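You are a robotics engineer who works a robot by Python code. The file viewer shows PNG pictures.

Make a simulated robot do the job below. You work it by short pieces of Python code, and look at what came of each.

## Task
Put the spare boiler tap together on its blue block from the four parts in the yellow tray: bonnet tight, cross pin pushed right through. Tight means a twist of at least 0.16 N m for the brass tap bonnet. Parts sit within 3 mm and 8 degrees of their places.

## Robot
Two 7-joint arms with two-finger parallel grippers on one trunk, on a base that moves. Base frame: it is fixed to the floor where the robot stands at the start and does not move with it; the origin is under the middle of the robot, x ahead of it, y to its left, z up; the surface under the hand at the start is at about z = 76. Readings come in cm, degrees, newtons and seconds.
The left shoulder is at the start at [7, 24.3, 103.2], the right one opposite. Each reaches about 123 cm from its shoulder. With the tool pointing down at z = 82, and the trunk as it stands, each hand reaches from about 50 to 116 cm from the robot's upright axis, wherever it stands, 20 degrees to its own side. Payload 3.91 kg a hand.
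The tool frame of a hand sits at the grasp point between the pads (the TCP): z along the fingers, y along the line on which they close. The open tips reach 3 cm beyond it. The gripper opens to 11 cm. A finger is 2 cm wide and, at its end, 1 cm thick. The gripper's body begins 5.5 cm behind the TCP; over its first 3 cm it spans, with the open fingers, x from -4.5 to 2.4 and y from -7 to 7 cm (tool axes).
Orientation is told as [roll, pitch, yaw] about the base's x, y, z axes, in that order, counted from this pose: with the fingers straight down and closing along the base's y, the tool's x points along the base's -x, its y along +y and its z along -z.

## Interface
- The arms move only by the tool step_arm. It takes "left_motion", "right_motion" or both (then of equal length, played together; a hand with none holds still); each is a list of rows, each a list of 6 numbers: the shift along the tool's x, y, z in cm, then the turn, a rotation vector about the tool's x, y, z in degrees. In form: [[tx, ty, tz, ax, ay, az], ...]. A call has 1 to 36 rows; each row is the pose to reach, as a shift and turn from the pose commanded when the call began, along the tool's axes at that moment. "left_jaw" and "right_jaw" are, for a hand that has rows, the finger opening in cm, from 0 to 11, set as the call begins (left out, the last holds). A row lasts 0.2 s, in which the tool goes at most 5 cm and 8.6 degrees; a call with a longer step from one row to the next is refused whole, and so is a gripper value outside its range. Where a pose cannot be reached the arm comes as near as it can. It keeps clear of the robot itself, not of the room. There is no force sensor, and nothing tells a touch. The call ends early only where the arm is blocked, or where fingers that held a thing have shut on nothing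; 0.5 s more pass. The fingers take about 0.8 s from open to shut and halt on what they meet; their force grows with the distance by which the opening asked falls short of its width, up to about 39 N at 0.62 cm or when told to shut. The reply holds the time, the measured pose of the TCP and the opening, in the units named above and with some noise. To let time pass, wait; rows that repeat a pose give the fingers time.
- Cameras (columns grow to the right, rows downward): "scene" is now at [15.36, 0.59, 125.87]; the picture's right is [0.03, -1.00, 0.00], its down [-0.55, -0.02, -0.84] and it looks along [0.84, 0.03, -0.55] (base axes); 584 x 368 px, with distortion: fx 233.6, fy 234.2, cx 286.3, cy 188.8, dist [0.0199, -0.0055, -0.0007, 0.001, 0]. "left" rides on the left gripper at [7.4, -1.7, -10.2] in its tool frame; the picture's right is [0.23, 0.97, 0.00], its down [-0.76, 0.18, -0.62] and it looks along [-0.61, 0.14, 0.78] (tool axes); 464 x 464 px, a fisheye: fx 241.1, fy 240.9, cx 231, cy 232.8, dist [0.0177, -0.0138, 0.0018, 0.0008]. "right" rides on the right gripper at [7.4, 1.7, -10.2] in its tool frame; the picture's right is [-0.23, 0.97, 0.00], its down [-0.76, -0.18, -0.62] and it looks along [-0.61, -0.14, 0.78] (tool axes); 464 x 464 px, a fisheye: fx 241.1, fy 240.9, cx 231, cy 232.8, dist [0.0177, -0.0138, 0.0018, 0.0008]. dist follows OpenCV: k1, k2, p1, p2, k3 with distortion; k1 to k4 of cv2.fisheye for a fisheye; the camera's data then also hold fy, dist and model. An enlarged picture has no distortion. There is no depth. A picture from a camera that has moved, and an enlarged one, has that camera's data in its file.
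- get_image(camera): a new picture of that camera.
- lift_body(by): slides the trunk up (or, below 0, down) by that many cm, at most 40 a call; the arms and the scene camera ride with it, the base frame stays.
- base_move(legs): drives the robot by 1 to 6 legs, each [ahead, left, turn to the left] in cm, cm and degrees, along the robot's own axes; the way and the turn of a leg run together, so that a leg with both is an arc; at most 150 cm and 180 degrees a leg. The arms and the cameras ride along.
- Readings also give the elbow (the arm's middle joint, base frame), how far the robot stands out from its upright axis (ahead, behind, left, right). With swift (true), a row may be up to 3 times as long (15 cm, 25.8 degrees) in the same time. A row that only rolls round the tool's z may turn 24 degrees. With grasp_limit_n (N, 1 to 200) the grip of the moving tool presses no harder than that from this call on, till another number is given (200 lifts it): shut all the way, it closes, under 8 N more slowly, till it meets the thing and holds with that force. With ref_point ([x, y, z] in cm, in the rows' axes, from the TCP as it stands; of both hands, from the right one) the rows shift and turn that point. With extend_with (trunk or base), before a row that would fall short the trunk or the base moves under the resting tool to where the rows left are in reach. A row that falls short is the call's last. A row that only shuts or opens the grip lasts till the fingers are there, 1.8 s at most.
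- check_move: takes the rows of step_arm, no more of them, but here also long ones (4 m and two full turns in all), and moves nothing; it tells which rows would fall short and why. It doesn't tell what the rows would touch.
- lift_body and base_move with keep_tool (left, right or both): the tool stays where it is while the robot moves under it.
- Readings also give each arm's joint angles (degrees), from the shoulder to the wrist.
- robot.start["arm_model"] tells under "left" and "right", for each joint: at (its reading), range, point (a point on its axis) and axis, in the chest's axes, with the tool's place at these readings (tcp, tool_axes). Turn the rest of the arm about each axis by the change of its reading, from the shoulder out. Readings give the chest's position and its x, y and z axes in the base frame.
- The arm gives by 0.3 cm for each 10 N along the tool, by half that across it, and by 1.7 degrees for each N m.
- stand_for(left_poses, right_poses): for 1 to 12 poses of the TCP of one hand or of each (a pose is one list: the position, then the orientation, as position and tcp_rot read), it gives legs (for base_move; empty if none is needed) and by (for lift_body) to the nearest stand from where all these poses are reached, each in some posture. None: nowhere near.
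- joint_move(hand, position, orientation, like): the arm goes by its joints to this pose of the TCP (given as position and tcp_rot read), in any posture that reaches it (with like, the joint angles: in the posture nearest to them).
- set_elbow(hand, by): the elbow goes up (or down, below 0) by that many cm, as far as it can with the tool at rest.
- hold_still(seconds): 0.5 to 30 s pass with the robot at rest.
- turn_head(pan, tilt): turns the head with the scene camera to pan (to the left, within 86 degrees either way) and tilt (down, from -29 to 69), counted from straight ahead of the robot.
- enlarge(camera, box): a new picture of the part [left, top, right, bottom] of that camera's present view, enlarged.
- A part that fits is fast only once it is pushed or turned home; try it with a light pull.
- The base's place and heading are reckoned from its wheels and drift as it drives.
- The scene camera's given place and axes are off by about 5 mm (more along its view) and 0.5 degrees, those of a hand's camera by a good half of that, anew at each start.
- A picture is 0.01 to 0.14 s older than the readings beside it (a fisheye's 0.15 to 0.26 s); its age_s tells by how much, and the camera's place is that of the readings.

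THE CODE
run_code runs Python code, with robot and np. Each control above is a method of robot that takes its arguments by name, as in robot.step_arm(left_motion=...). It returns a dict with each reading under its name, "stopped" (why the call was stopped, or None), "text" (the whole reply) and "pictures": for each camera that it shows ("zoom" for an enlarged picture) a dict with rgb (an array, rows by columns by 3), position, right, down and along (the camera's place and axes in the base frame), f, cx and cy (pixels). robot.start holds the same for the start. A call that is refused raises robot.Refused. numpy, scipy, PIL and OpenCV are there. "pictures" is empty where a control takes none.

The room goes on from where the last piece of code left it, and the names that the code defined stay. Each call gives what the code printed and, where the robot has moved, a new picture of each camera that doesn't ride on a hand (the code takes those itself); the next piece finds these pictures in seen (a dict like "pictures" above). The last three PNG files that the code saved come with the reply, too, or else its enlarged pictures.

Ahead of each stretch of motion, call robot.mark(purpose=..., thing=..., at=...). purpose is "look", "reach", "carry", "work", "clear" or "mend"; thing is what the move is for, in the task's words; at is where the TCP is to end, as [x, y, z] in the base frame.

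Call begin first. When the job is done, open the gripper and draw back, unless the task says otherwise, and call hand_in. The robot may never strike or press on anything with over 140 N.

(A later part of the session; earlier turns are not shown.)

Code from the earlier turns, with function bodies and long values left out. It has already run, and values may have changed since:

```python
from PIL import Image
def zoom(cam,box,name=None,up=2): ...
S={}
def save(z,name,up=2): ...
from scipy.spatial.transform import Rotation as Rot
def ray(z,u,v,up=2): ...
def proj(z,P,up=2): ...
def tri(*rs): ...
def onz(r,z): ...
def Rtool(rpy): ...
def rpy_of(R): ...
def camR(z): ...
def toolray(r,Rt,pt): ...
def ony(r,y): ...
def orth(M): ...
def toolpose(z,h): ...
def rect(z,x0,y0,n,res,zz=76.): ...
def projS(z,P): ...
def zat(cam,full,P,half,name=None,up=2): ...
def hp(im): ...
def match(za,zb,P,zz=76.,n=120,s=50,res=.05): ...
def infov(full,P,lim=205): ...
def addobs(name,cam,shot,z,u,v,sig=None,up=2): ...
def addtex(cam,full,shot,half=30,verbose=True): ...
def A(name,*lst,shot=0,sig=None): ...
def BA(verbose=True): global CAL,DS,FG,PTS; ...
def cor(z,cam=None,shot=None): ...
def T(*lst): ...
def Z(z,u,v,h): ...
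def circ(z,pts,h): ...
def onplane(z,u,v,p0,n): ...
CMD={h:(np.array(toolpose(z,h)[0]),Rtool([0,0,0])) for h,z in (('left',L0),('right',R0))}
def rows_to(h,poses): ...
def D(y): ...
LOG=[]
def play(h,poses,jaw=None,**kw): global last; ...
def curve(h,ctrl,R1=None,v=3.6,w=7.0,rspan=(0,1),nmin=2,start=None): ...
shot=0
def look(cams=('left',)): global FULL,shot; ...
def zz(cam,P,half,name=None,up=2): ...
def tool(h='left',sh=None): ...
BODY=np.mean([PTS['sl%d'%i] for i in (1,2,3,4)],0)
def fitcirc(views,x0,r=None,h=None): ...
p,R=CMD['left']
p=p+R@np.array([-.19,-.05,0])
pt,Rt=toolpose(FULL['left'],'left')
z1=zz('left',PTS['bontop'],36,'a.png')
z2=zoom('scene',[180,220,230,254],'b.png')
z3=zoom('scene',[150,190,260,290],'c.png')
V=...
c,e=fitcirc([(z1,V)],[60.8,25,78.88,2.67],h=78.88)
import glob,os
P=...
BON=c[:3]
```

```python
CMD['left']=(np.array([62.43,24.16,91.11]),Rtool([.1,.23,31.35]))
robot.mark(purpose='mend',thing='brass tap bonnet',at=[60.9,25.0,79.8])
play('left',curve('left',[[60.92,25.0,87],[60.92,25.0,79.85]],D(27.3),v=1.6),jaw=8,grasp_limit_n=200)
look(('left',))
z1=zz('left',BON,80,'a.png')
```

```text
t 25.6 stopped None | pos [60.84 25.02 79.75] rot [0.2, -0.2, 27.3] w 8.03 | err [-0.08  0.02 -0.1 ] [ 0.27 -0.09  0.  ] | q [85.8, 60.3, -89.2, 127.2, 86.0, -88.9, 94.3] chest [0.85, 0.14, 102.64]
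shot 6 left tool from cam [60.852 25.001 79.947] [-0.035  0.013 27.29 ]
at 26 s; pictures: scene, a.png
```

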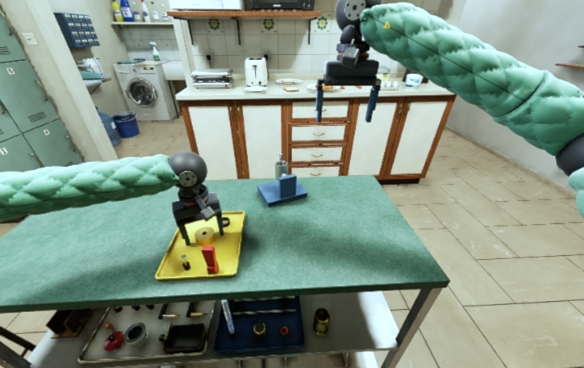

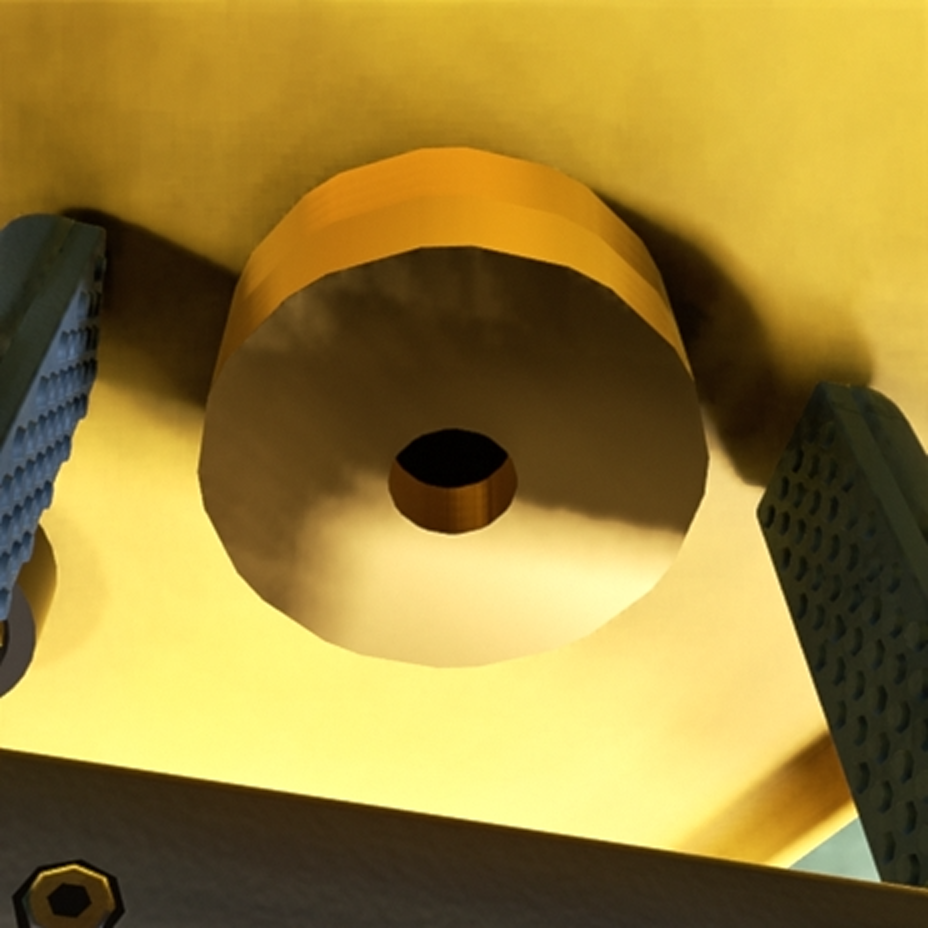

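```python
pt,Rt=toolpose(FULL['left'],'left')
c,e=fitcirc([(z1,[(197,472),(204,507),(420,246),(470,245),(569,267),(709,457),(704,497),(430,667),(477,666),(329,274)])],[60.8,25,78.88,2.643],r=2.643);print(c,e,Rt.T@(c[:3]-pt))
play('left',[CMD['left']],jaw=0)
p,R=CMD['left']
play('left',[(p+[0,0,d],R) for d in (.15,.45,.9,1.5)])
look(('left',))
z1=zz('left',BON+[0,0,1.5],80,'a.png');z2=zz('scene',BON,22,'b.png')
```

```text
[60.972 25.006 78.864  2.643] 0.014 [-0.11  -0.049  1.083]
t 26.6 stopped None | pos [60.88 25.07 79.72] rot [-0.2, -0.2, 27.2] w 5.09 | err [-0.04  0.07 -0.13] [-0.09 -0.27 -0.1 ] | q [85.7, 60.4, -89.1, 127.3, 85.7, -88.6, 94.2] chest [0.85, 0.15, 102.63]
t 27.9 stopped None | pos [60.85 25.22 81.51] rot [-0.2, -0.2, 27.2] w 5.09 | err [-0.07  0.22  0.16] [-0.09 -0.27 -0.1 ] | q [86.5, 60.5, -88.2, 127.4, 87.1, -89.7, 94.2] chest [0.85, 0.15, 102.63]
shot 7 left tool from cam [60.973 25.071 81.487] [-0.329 -0.205 27.377]
at 28 s; pictures: scene, a.png, b.png
```

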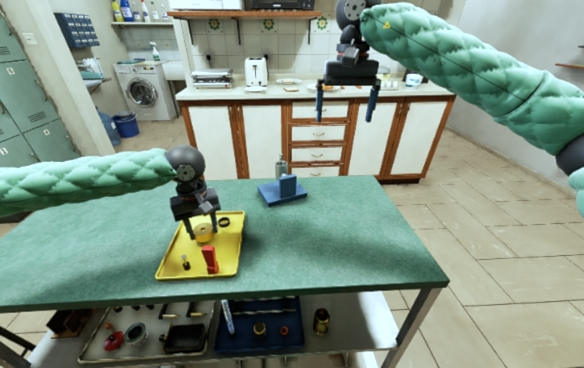

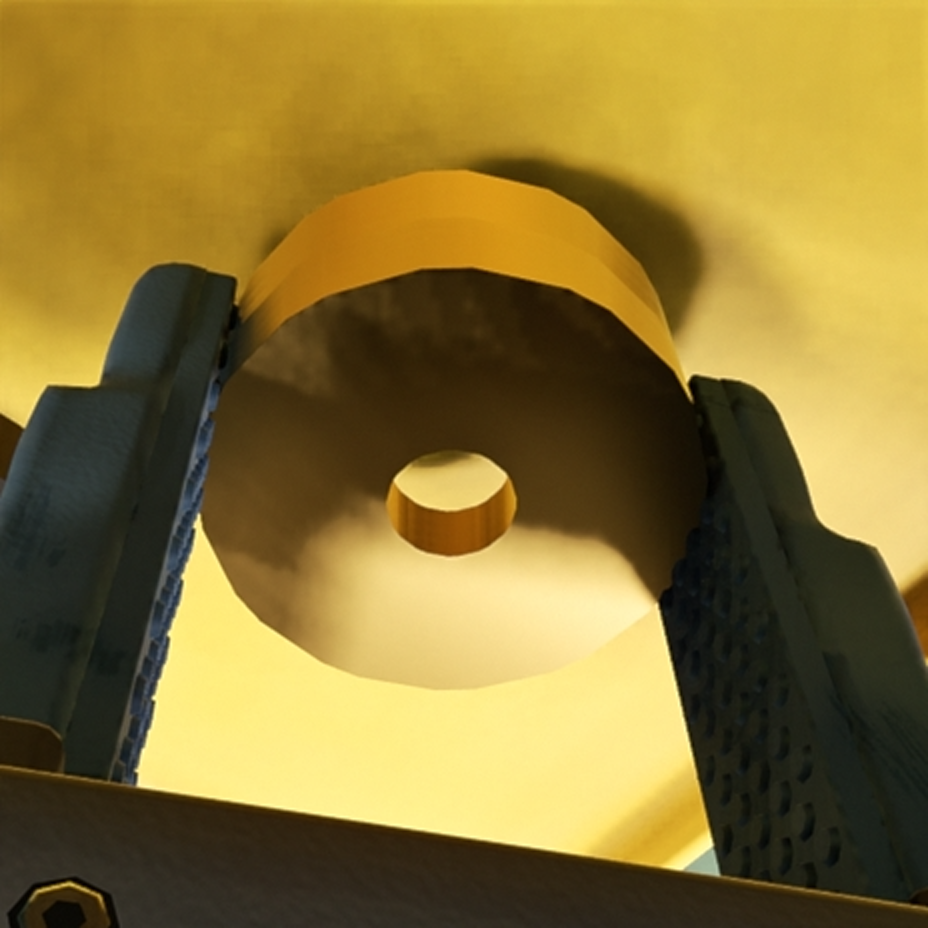

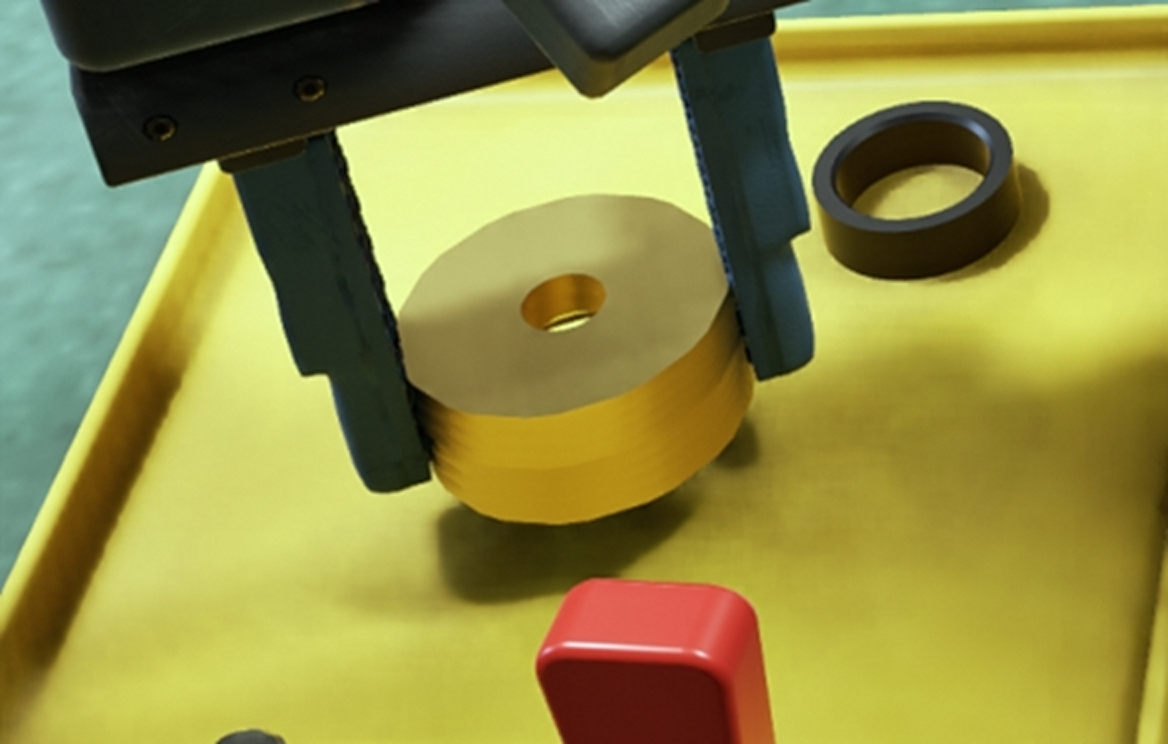

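```python
p,R=CMD['left']
robot.mark(purpose='carry',thing='brass tap bonnet',at=[84.58,4.83,91.3])
play('left',curve('left',[p+[0,0,9],p+[2,-1,17],[76,16,101],[83.2,7.4,99]],D(100),v=3.2))
look(('left','right'))
z1=zz('left',BODY+[0,0,2],40,'a.png');z2=zz('scene',BODY+[0,1,5],24,'b.png');pt,Rt=toolpose(FULL['left'],'left');z3=zz('left',pt+Rt@[0,0,1.06],70,'c.png')
```

```text
t 31.7 stopped None | pos [83.17  7.47 98.94] rot [-0.2, -0.2, 99.8] w 5.09 | err [-0.03  0.07 -0.06] [ 0.23 -0.16 -0.2 ] | q [99.0, 30.9, -85.9, 91.1, 97.2, -98.4, 160.7] chest [1.08, -0.02, 103.07]
shot 8 right tool from cam [ 72.997 -11.722 109.578] [-0.071  0.188  0.006]
shot 8 left tool from cam [83.052  7.529 99.107] [-0.163 -0.016 99.795]
at 32 s; pictures: scene, a.png, b.png, c.png
```

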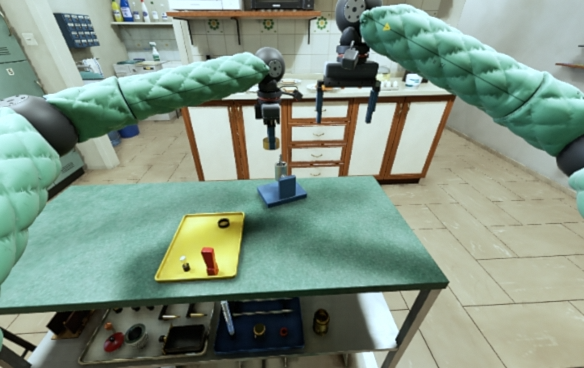

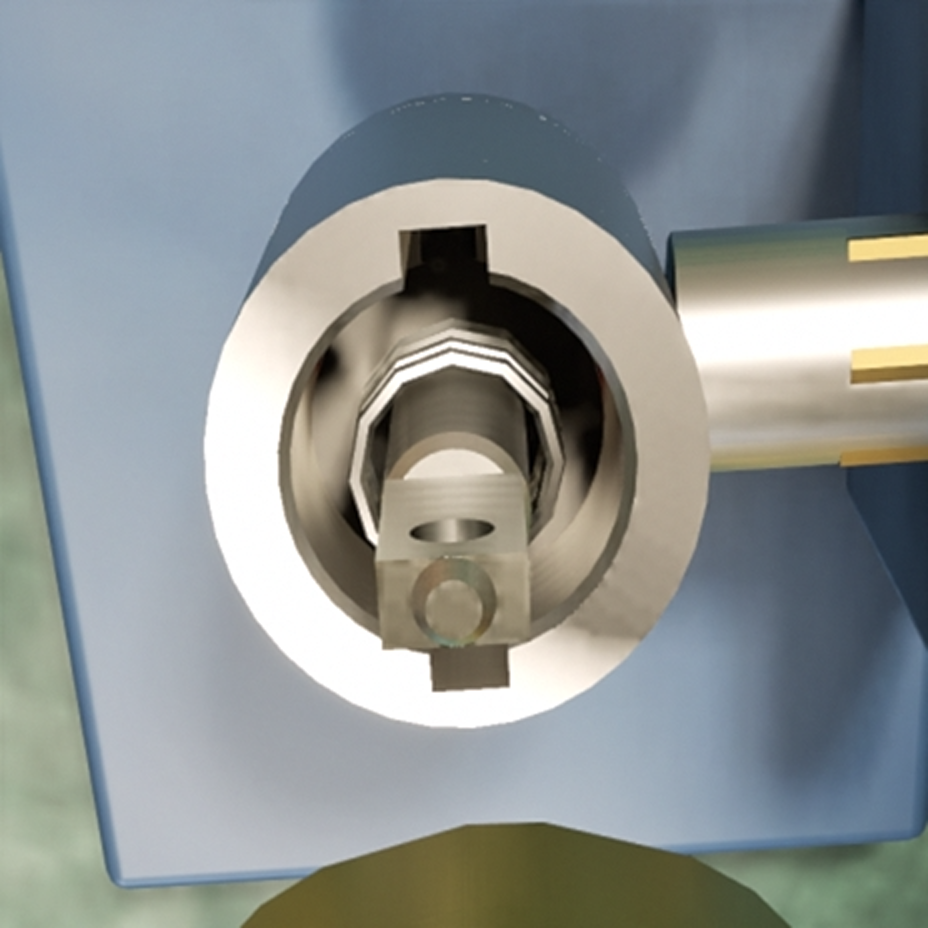

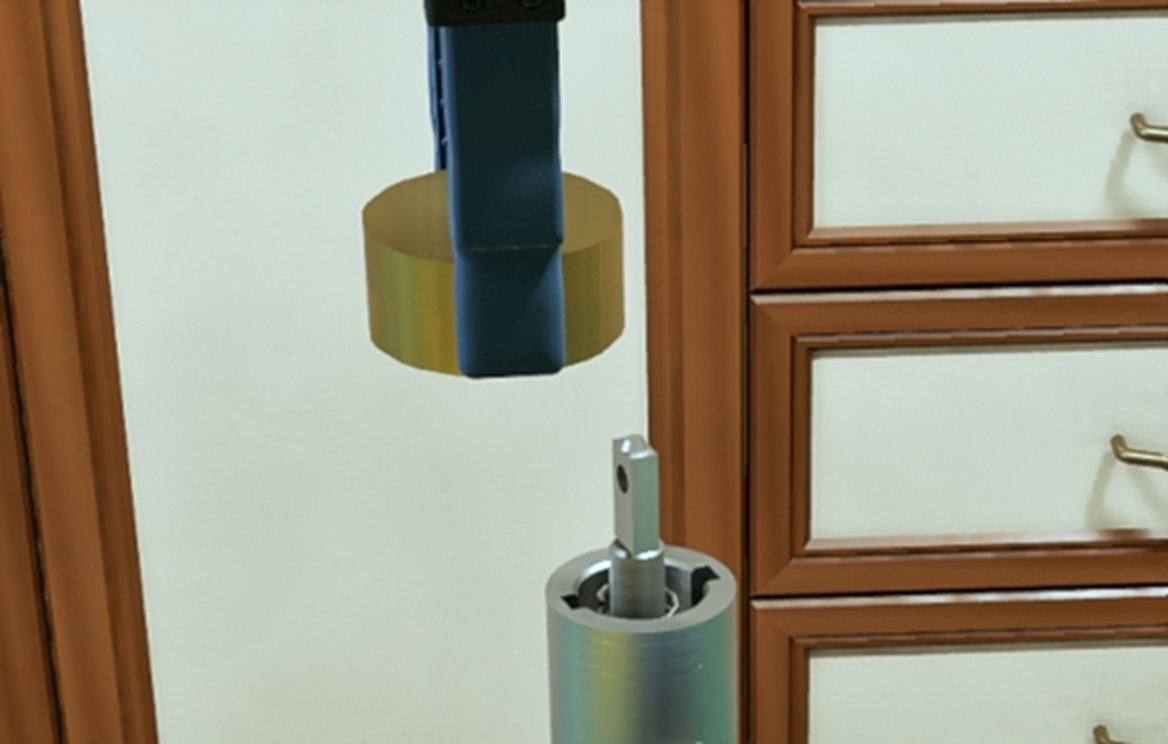

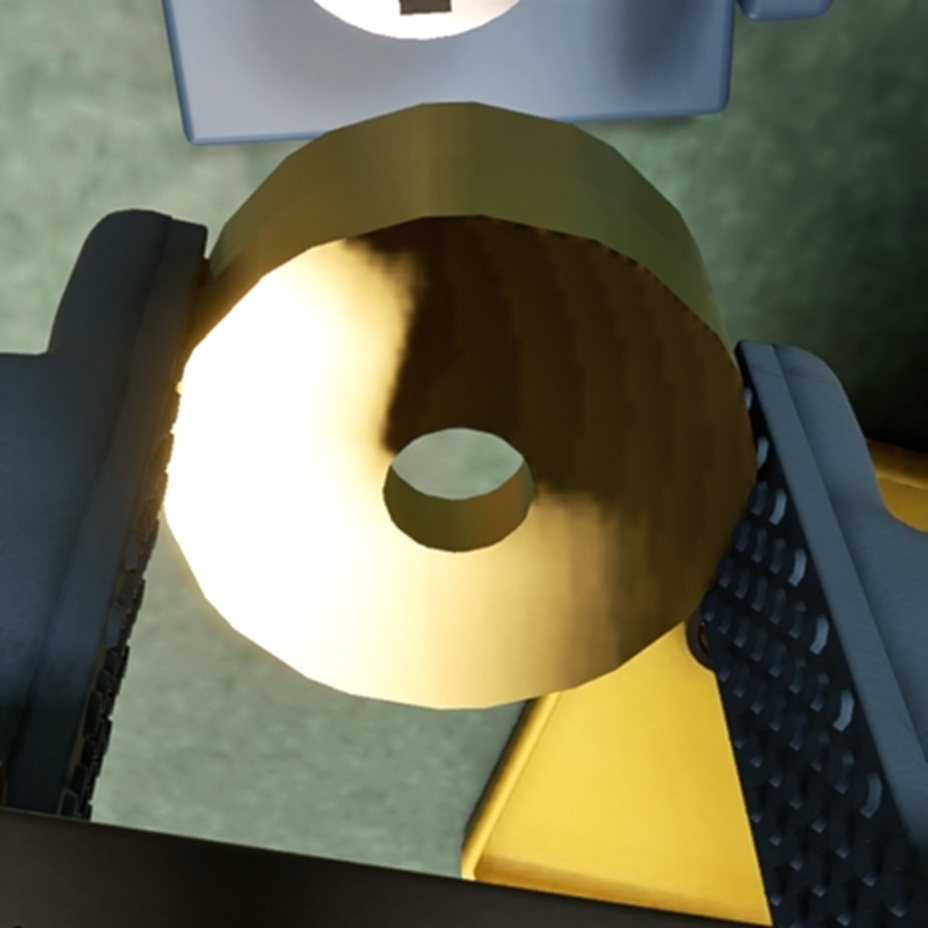

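```python
A('sl1',('left',z1,433,692),('scene',z2,560,597),shot=8,sig=.0007)
A('sl2',('left',z1,510,687),('scene',z2,572,609),shot=8,sig=.0007)
A('sl3',('left',z1,398,231),shot=8,sig=.0007)
A('sl4',('left',z1,487,224),('scene',z2,720,577),shot=8,sig=.0007)
A('tip2',('left',z1,455,608),('scene',z2,634,438),shot=8,sig=.0007)
addtex('left',FULL['left'],8)
BA()
BODY=np.mean([PTS['sl%d'%i] for i in (1,2,3,4)],0);print('BODY',BODY)
pt,Rt=tool();print(pt,rpy_of(Rt))
hb=PTS['tip2'][2]-.21
Q=np.array([Z(z1,*p,hb) for p in ((376,560),(528,551),(530,642),(383,650))]);print(Q,Q.mean(0))
d=(Q[2]+Q[3]-Q[0]-Q[1]);d2=(Q[0]+Q[3]-Q[1]-Q[2]);print('bar yaw',np.degrees(np.arctan2(d[1],d[0])),np.degrees(np.arctan2(d2[1],d2[0]))+90)
print('body',fitcirc([(z1,[(203,452),(460,177),(711,455),(460,729),(280,258),(640,256),(280,647),(640,641)])],[84.5,4.8,88.75,2.1],h=BODY[2]))
c,e=fitcirc([(z3,[(420,217),(479,215),(594,239),(314,248),(430,708),(485,708),(234,627),(203,593)])],[83,7.5,98,2.643],r=2.643);print('bon top',c,e,Rt.T@(c[:3]-pt))
c2,e=fitcirc([(z3,[(382,493),(458,427),(535,492),(458,552)])],[83,7.5,c[2],.66],h=c[2]);print('hole',c2,e)
c3,e=fitcirc([(z3,[(421,103),(471,101),(571,123),(328,131),(287,155)])],[83,7.5,95.5,2.643],r=2.643,h=c[2]-2.46);print('bon bottom',c3,e)
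print('scene bon',fitcirc([(z2,[(362,212),(623,213),(420,256),(590,249),(400,180),(590,180)])],[83,7.5,98,2.643],h=c[2]))
Image.new('RGB',(8,8)).save('a.png')
```

```text
left [(0, 0.97, [-2.41, -0.12]), (1, 0.96, [-2.42, -0.04]), (4, 0.97, [-2.38, -0.04]), (5, 0.96, [-2.43, 0.05])]
cost 27.00441783767926
{'scene': array([ 0.471,  0.756, -0.688, -0.277, -0.563, -0.054]), 'left': array([-0.359, -0.154,  0.279, -0.063, -0.012,  0.015]), 'right': array([-0.012, -0.029, -0.16 ,  0.159,  0.071, -0.298])}
fg [ 5.565  2.989  0.967 76.117]
{'bontop': array([60.818, 25.085, 78.913]), 'pintop': array([51.079, 26.424, 80.748]), 'sc0': array([67.287, 22.053, 85.08 ]), 'sc1': array([67.387, 20.99 , 85.113]), 'sc2': array([68.004, 21.046, 85.079]), 'sc3': array([67.892, 22.122, 85.09 ]), 'sl1': array([84.08 ,  6.612, 88.803]), 'sl2': array([83.474,  6.302, 88.821]), 'sl3': array([85.678,  3.452, 88.802]), 'sl4': array([85.058,  3.14 , 88.82 ]), 'stemtip': array([67.628, 21.546, 85.307]), 'tip2': array([84.549,  4.947, 92.397])}
big []
BODY [84.573  4.877 88.812]
[83.044  7.425 99.078] [-0.134 -0.    99.748]
[[85.169  4.92  92.187]
 [84.2    4.445 92.187]
 [83.935  5.008 92.187]
 [84.896  5.475 92.187]] [84.55   4.962 92.187]
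bar yaw 115.69568693182352 116.00959986753878
body (array([84.575,  4.875, 88.75 ,  2.106]), np.float64(0.021))
bon top [83.038  7.487 98.116  2.643] 0.005 [-0.062 -0.002  0.962]
hole [83.045  7.475 98.116  0.679] 0.002
bon bottom [83.039  7.506 95.5    2.643] 0.006
scene bon (array([82.847,  7.564, 98.   ,  2.644]), np.float64(0.11))
at 32 s; pictures: a.png
```

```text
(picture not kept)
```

```python
Z8=z1
p,R=CMD['left'];x,y=p[0]+1.51,p[1]-2.53
play('left',curve('left',[[x,y,98.3],[x,y,97],[x,y,94.5]],v=1.5))
look(('left','right'))
z1=zz('left',BODY+[0,0,1],75,'a.png');z2=zz('scene',BODY+[0,0,3],20,'b.png');pt,Rt=toolpose(FULL['left'],'left');z3=zz('left',pt+Rt@[0,0,1.3],25,'c.png')
```

```text
t 33.4 stopped None | pos [84.47  4.92 94.37] rot [-0.2, -0.2, 99.8] w 5.09 | err [-0.24  0.05 -0.13] [ 0.23 -0.16 -0.2 ] | q [96.1, 28.2, -86.7, 89.0, 94.6, -96.1, 160.9] chest [1.09, -0.05, 103.07]
shot 9 right tool from cam [ 72.989 -11.748 109.589] [-0.055  0.178  0.013]
shot 9 left tool from cam [84.544  4.939 94.588] [-0.136 -0.09  99.642]
at 33 s; pictures: scene, a.png, b.png, c.png
```

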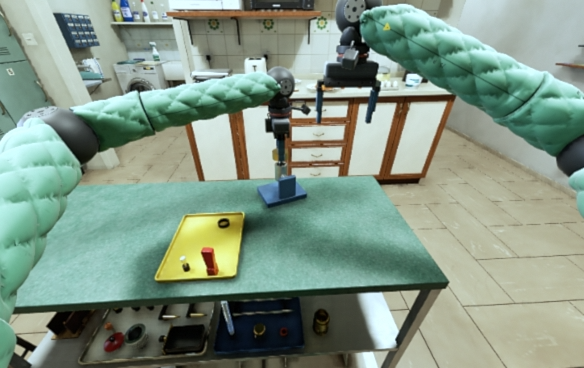

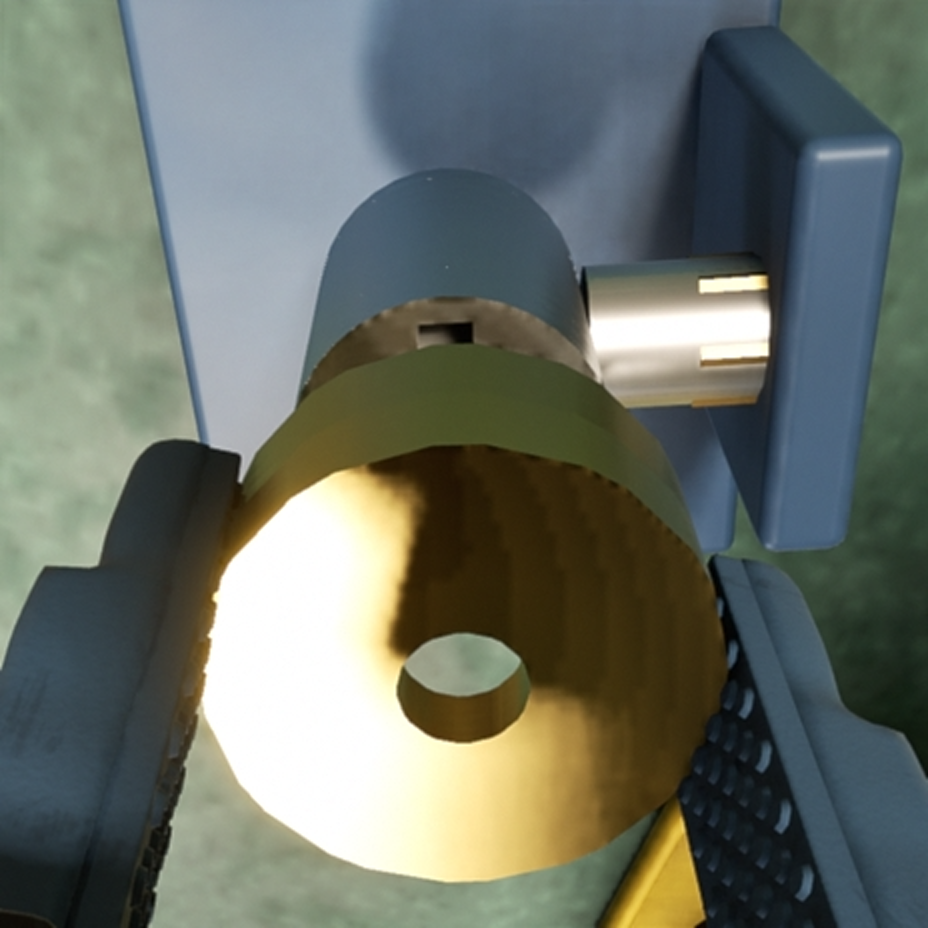

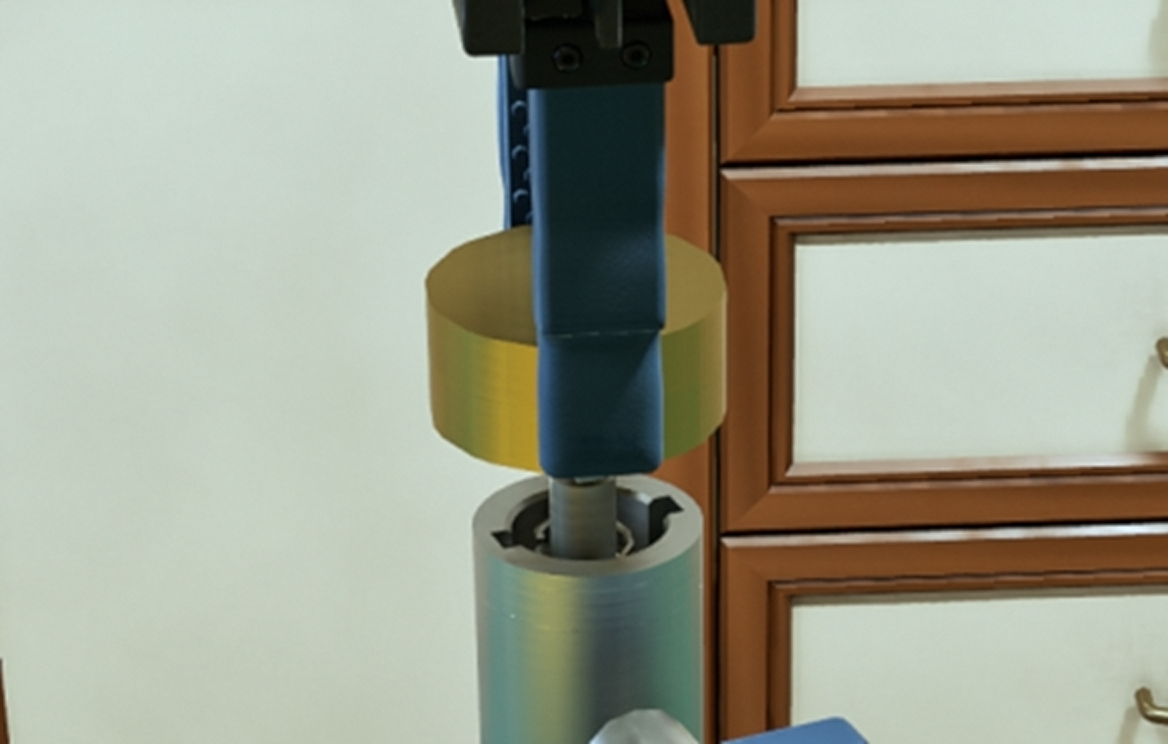

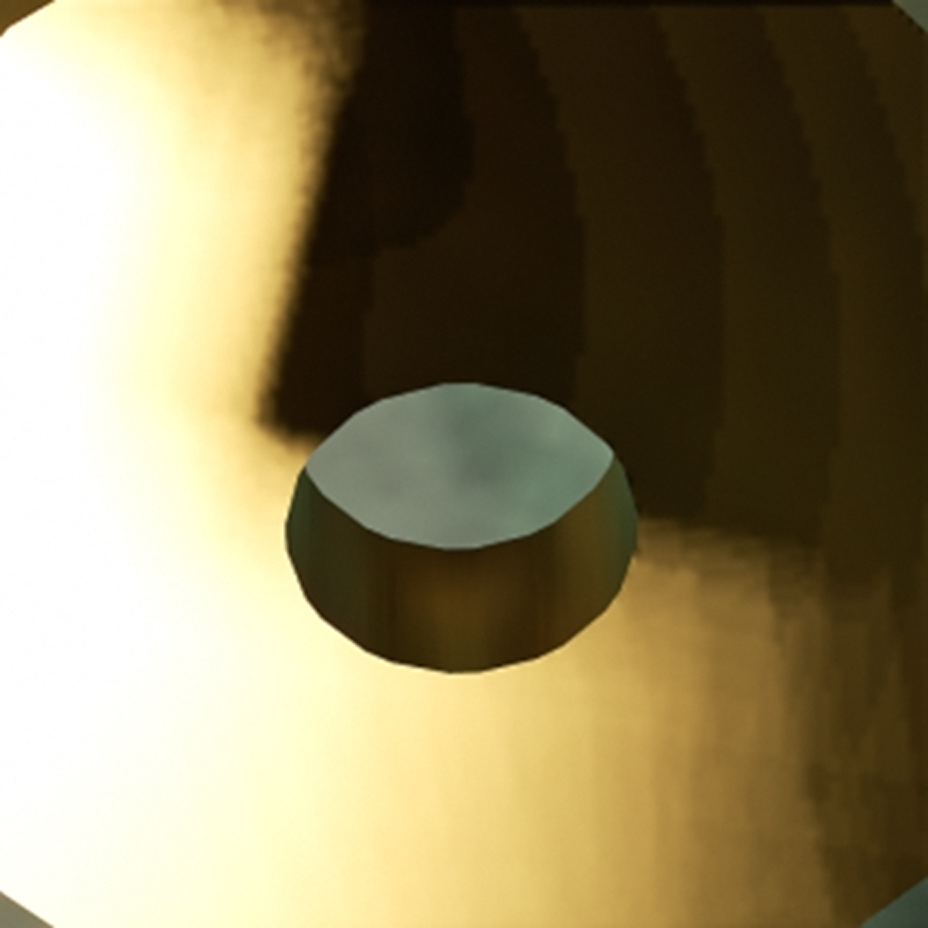

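```python
A('sl3',('left',z1,416,325),('scene',z2,668,496),shot=9,sig=.0007)
A('sl4',('left',z1,473,321),('scene',z2,684,510),shot=9,sig=.0007)
A('sl1',('scene',z2,490,534),shot=9,sig=.0007);A('sl2',('scene',z2,504,549),shot=9,sig=.0007)
addtex('left',FULL['left'],9)
BA(False)
BODY=np.mean([PTS['sl%d'%i] for i in (1,2,3,4)],0);print('BODY',BODY,PTS['tip2'],PTS['sl3'],PTS['sl4'])
pt,Rt=tool();print(pt,rpy_of(Rt),'bonnet',pt+Rt@[-.06,0,1.9])
print(Z(z1,416,325,BODY[2]),Z(z1,473,321,BODY[2]))
print('scene: bonnet y',onplane(z2,576,287,BODY,np.array([1,0,0])),'body',onplane(z2,587.5,522,BODY,np.array([1,0,0])),'stem',onplane(z2,583,490,BODY,np.array([1,0,0])))
Image.new('RGB',(8,8)).save('a.png')
```

```text
left [(0, 0.97, [-2.28, -0.12]), (1, 0.96, [-2.32, -0.05]), (4, 0.97, [-2.3, -0.03]), (5, 0.96, [-2.37, 0.03])]
BODY [84.598  4.868 88.767] [84.573  4.94  92.357] [85.703  3.441 88.754] [85.089  3.127 88.771]
[84.492  4.941 94.628] [-0.092 -0.078 99.708] bonnet [84.484  5.003 92.728]
[85.704  3.434 88.767] [85.091  3.123 88.767]
scene: bonnet y [84.598  4.975 93.409] body [84.598  4.861 88.769] stem [84.598  4.93  89.418]
at 33 s; pictures: a.png
```

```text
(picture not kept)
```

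```python
R=CMD['left'][1];x1,y1=x+.10,y-.06
play('left',[([x1,y1,z],R) for z in (94.42,94.25,94.05,93.8,93.5)])
assert LOG[-1][1][0][2]<.25
x2,y2=x+.12,y-.12
play('left',[([x2,y2,z],R) for z in (93.1,92.7,92.35,92.05,91.8,91.55)])
look(('left','right'))
z1=zz('left',BODY+[0,0,1],75,'a.png');z2=zz('scene',BODY+[0,0,1],20,'b.png')
```

```text
t 34.7 stopped None | pos [84.65  4.99 93.55] rot [-0.2, -0.2, 99.8] w 5.09 | err [-0.16  0.18  0.05] [ 0.23 -0.16 -0.2 ] | q [96.3, 28.3, -87.8, 88.9, 94.8, -95.0, 160.7] chest [1.18, -0.08, 102.87]
t 36.2 stopped None | pos [84.64  4.86 91.33] rot [-0.1, -0.1, 99.7] w 5.09 | err [-0.19  0.11 -0.22] [ 0.12 -0.08 -0.3 ] | q [95.0, 28.3, -88.1, 89.2, 93.8, -94.1, 160.8] chest [1.17, -0.1, 102.88]
shot 10 right tool from cam [ 73.005 -11.768 109.556] [-0.051  0.198  0.007]
shot 10 left tool from cam [84.546  4.743 91.437] [ 0.081  0.045 99.759]
at 36 s; pictures: scene, a.png, b.png
```

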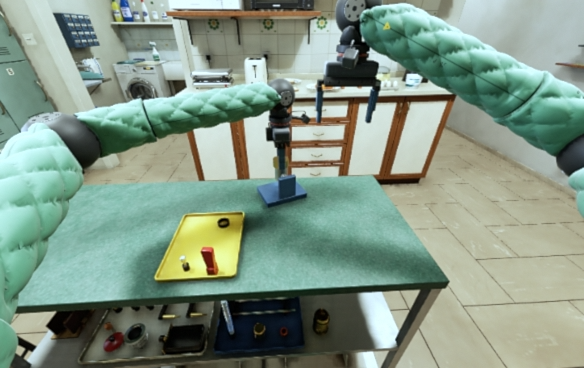

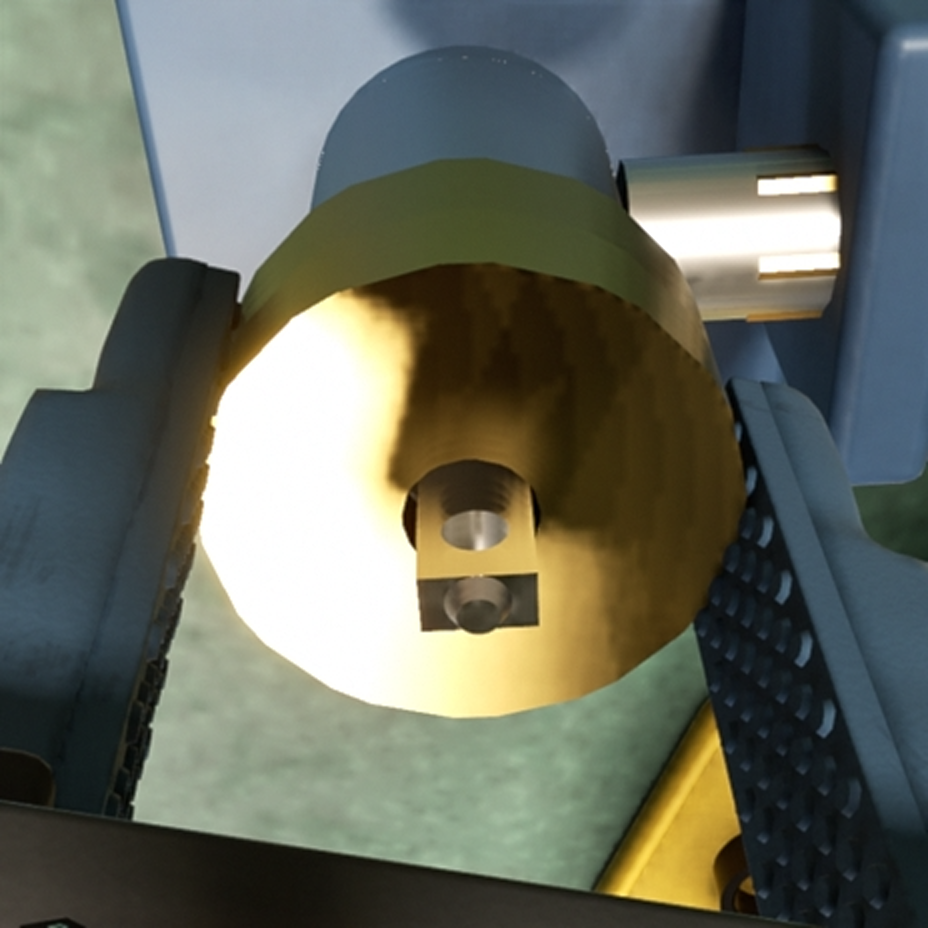

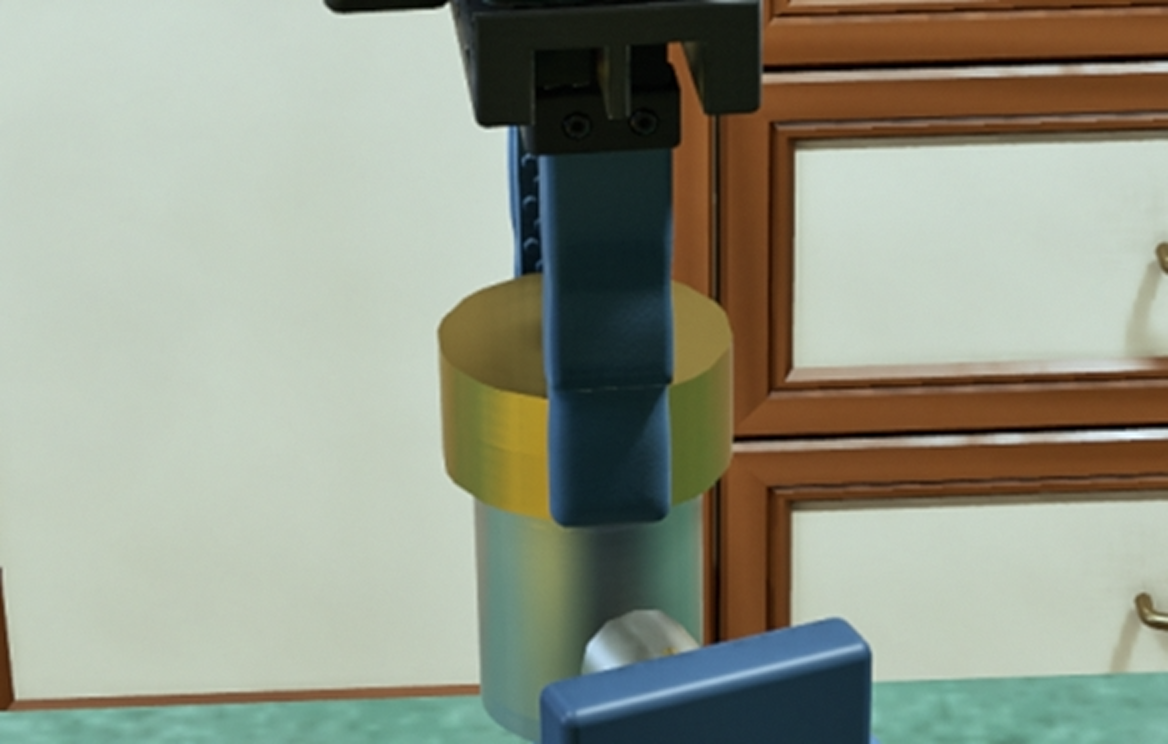

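```python
def zerr():
    z=robot.get_image(camera='left')['pictures']['left'];p,Rr=toolpose(z,'left')
    e=(p-CMD['left'][0]+LOG[-1][1][0])/2; a=(Rot.from_matrix(Rr@CMD['left'][1].T).as_rotvec(degrees=True)+LOG[-1][1][1])/2
    print('   mean err',e.round(2),a.round(2),'z',round(CMD['left'][0][2]+e[2],2));return e,a
for zt in (91.1,90.75):
    z0=CMD['left'][0][2]
    play('left',[([x2,y2,z],R) for z in np.linspace(z0,zt,4)[1:]])
    if zerr()[0][2]>.08: break
look(('left',))
z1=zz('left',BODY+[0,0,1],75,'a.png');z2=zz('scene',BODY+[0,0,1],20,'b.png')
```

```text
t 36.9 stopped None | pos [84.64  4.86 91.33] rot [-0.1, -0.1, 99.7] w 5.09 | err [-0.19  0.11  0.23] [ 0.12 -0.08 -0.3 ] | q [94.9, 28.2, -88.1, 89.1, 93.8, -94.1, 160.7] chest [0.94, -0.02, 102.83]
   mean err [-0.24  0.05  0.28] [ 0.04 -0.01 -0.27] z 91.38
shot 11 left tool from cam [84.538  4.735 91.428] [ 0.067  0.034 99.761]
at 37 s; pictures: scene, a.png, b.png
```

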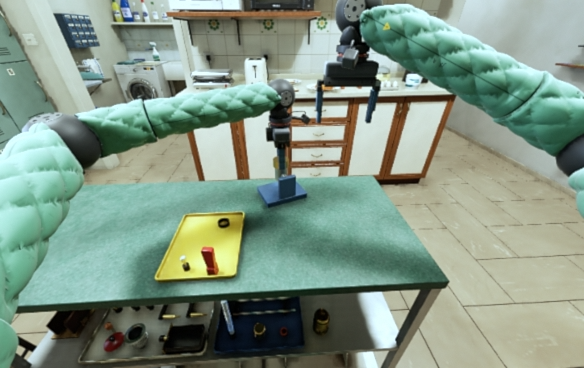

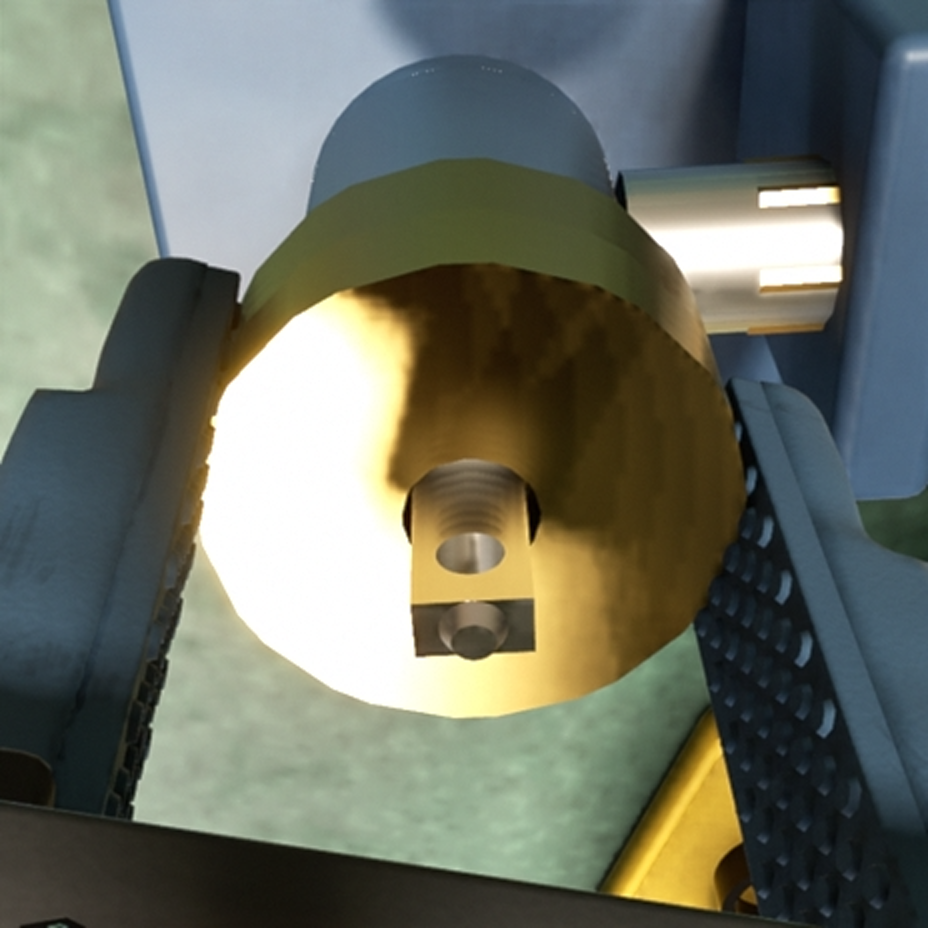

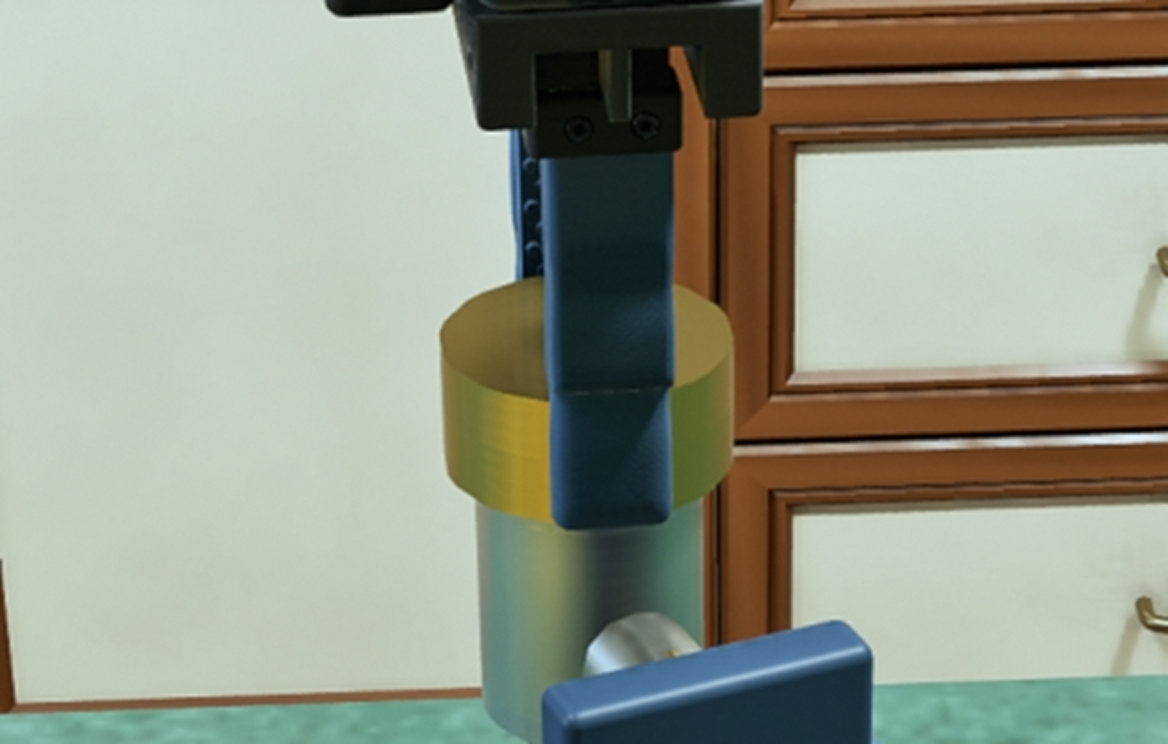

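```python
robot.mark(purpose='work',thing='brass tap bonnet',at=[84.6,4.85,91.0])
yaw=100.
CEN=np.array([x2,y2,0])+D(100)@[-.06,0,0]+[-.05,.0,0];OFF=np.array([-.06,0,0])
def turn(dy,dz,step=20,**kw):
    global yaw
    N=int(np.ceil(abs(dy)/step))+1;wt=np.ones(N);wt[0]=wt[-1]=.5;u=np.cumsum(wt)/wt.sum();z0=CMD['left'][0][2]
    poses=[(CEN+[0,0,z0+dz*a]-D(yaw+dy*a)@OFF,D(yaw+dy*a)) for a in u]
    rows=rows_to('left',poses)
    for r_,a in zip(rows,u): r_[3:]=[0,0,float(-dy*a)]
    global last
    last=r=robot.step_arm(left_motion=rows,**kw);yaw+=dy;CMD['left']=poses[-1]
    p=np.array(r['left_position']);Rr=Rtool(r['left_tcp_rot']);e=(p-CMD['left'][0],Rot.from_matrix(Rr@CMD['left'][1].T).as_rotvec(degrees=True));LOG.append(('left',e))
    print('t',r['time_s'],r['stopped'],'yaw',yaw,p,r['left_tcp_rot'],'w',r['left_width'],'q7',r['left_joint angles'][6])
turn(-100,-.05,grasp_limit_n=15);zerr()
look(('left',))
z1=zz('left',BODY+[0,0,1],75,'a.png');z2=zz('scene',BODY+[0,0,1],20,'b.png')
```

```text
t 38.5 None yaw 0.0 [84.72  4.8  91.37] [0.0, -0.1, 0.2] w 5.09 q7 61.4
   mean err [-0.05 -0.03  0.4 ] [-0.04 -0.01  0.21] z 91.45
shot 12 left tool from cam [84.6    4.754 91.528] [-0.09   0.072  0.23 ]
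at 38 s; pictures: scene, a.png, b.png
```

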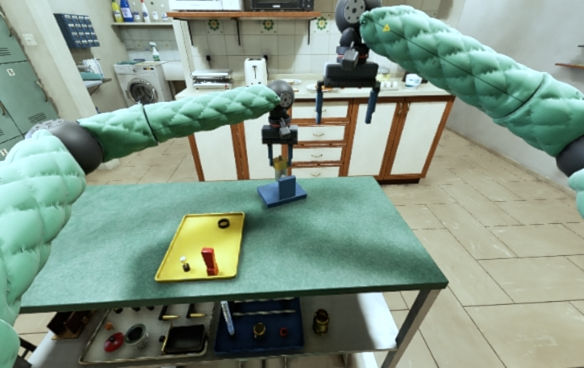

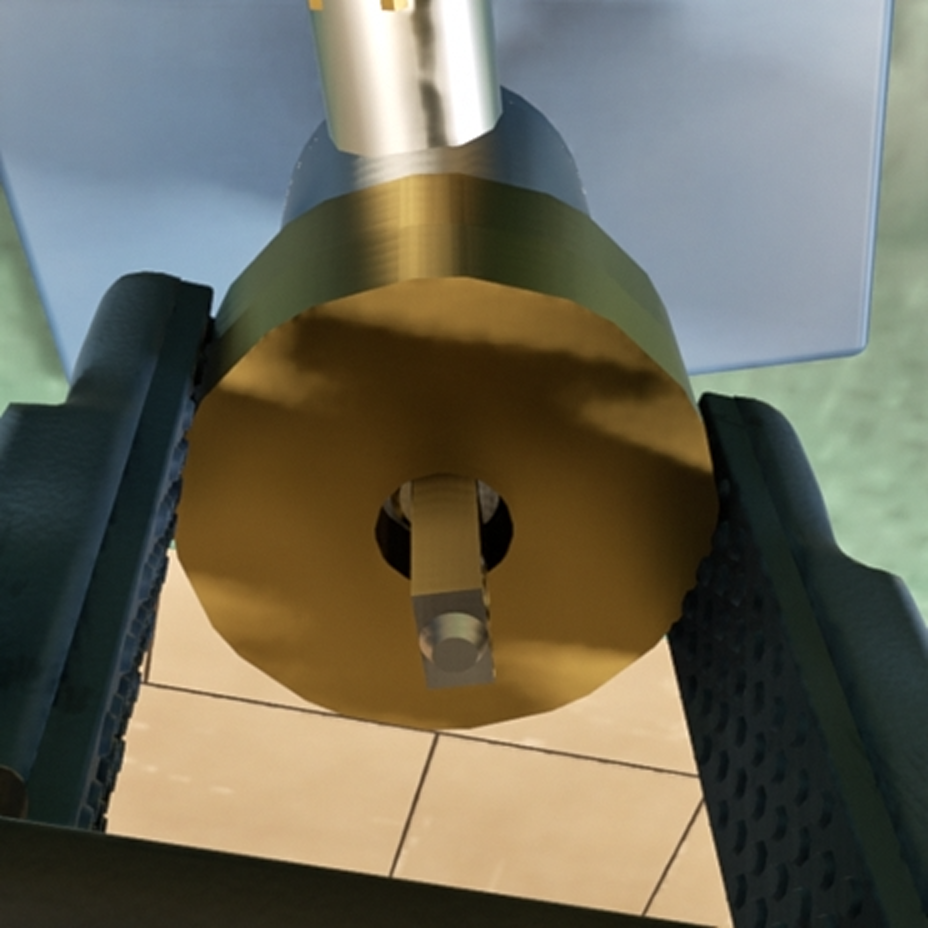

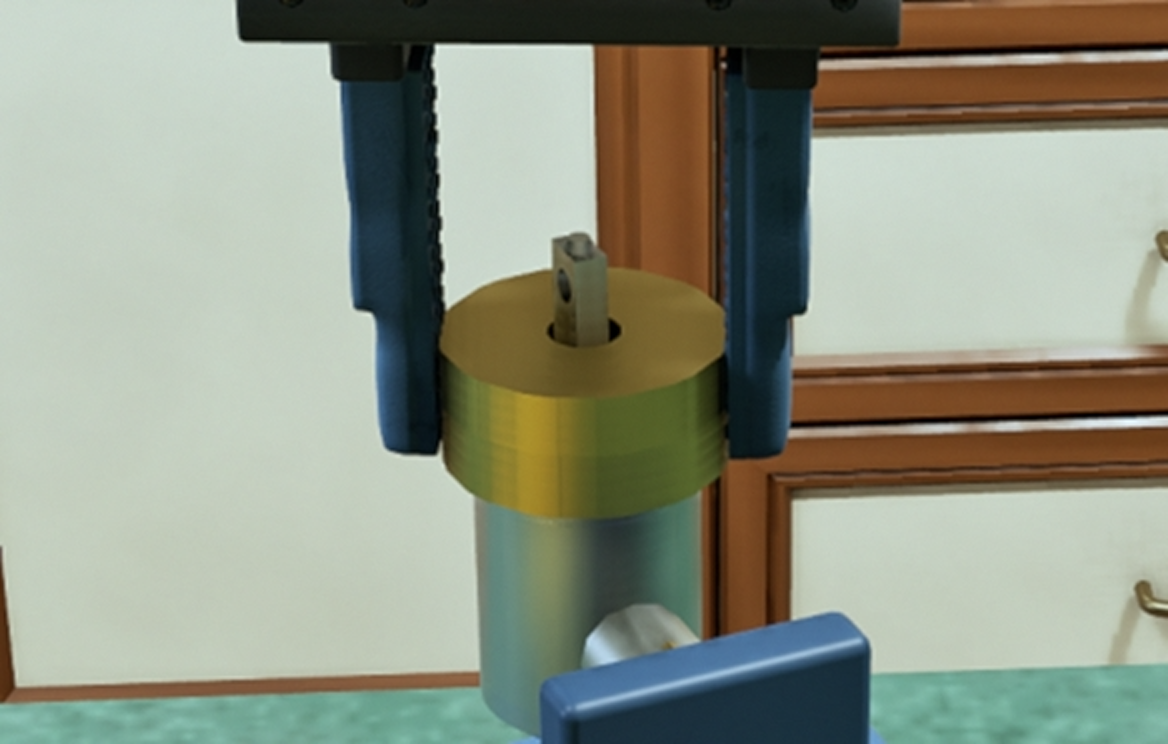

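```python
H={}
H[12]=z2
turn(-180,-.05);zerr()
look(('left',))
z1=zz('left',BODY+[0,0,1],75,'a.png');z2=zz('scene',BODY+[0,0,1],20,'b.png');H[shot]=z2
```

```text
t 40.9 None yaw -180.0 [84.58  4.88 91.28] [0.1, 0.1, 179.9] w 5.09 q7 -119.0
   mean err [-0.23  0.05  0.32] [-0.02 -0.12 -0.09] z 91.32
shot 13 left tool from cam [84.611  4.829 91.361] [ -0.051   0.133 179.923]
at 41 s; pictures: scene, a.png, b.png
```

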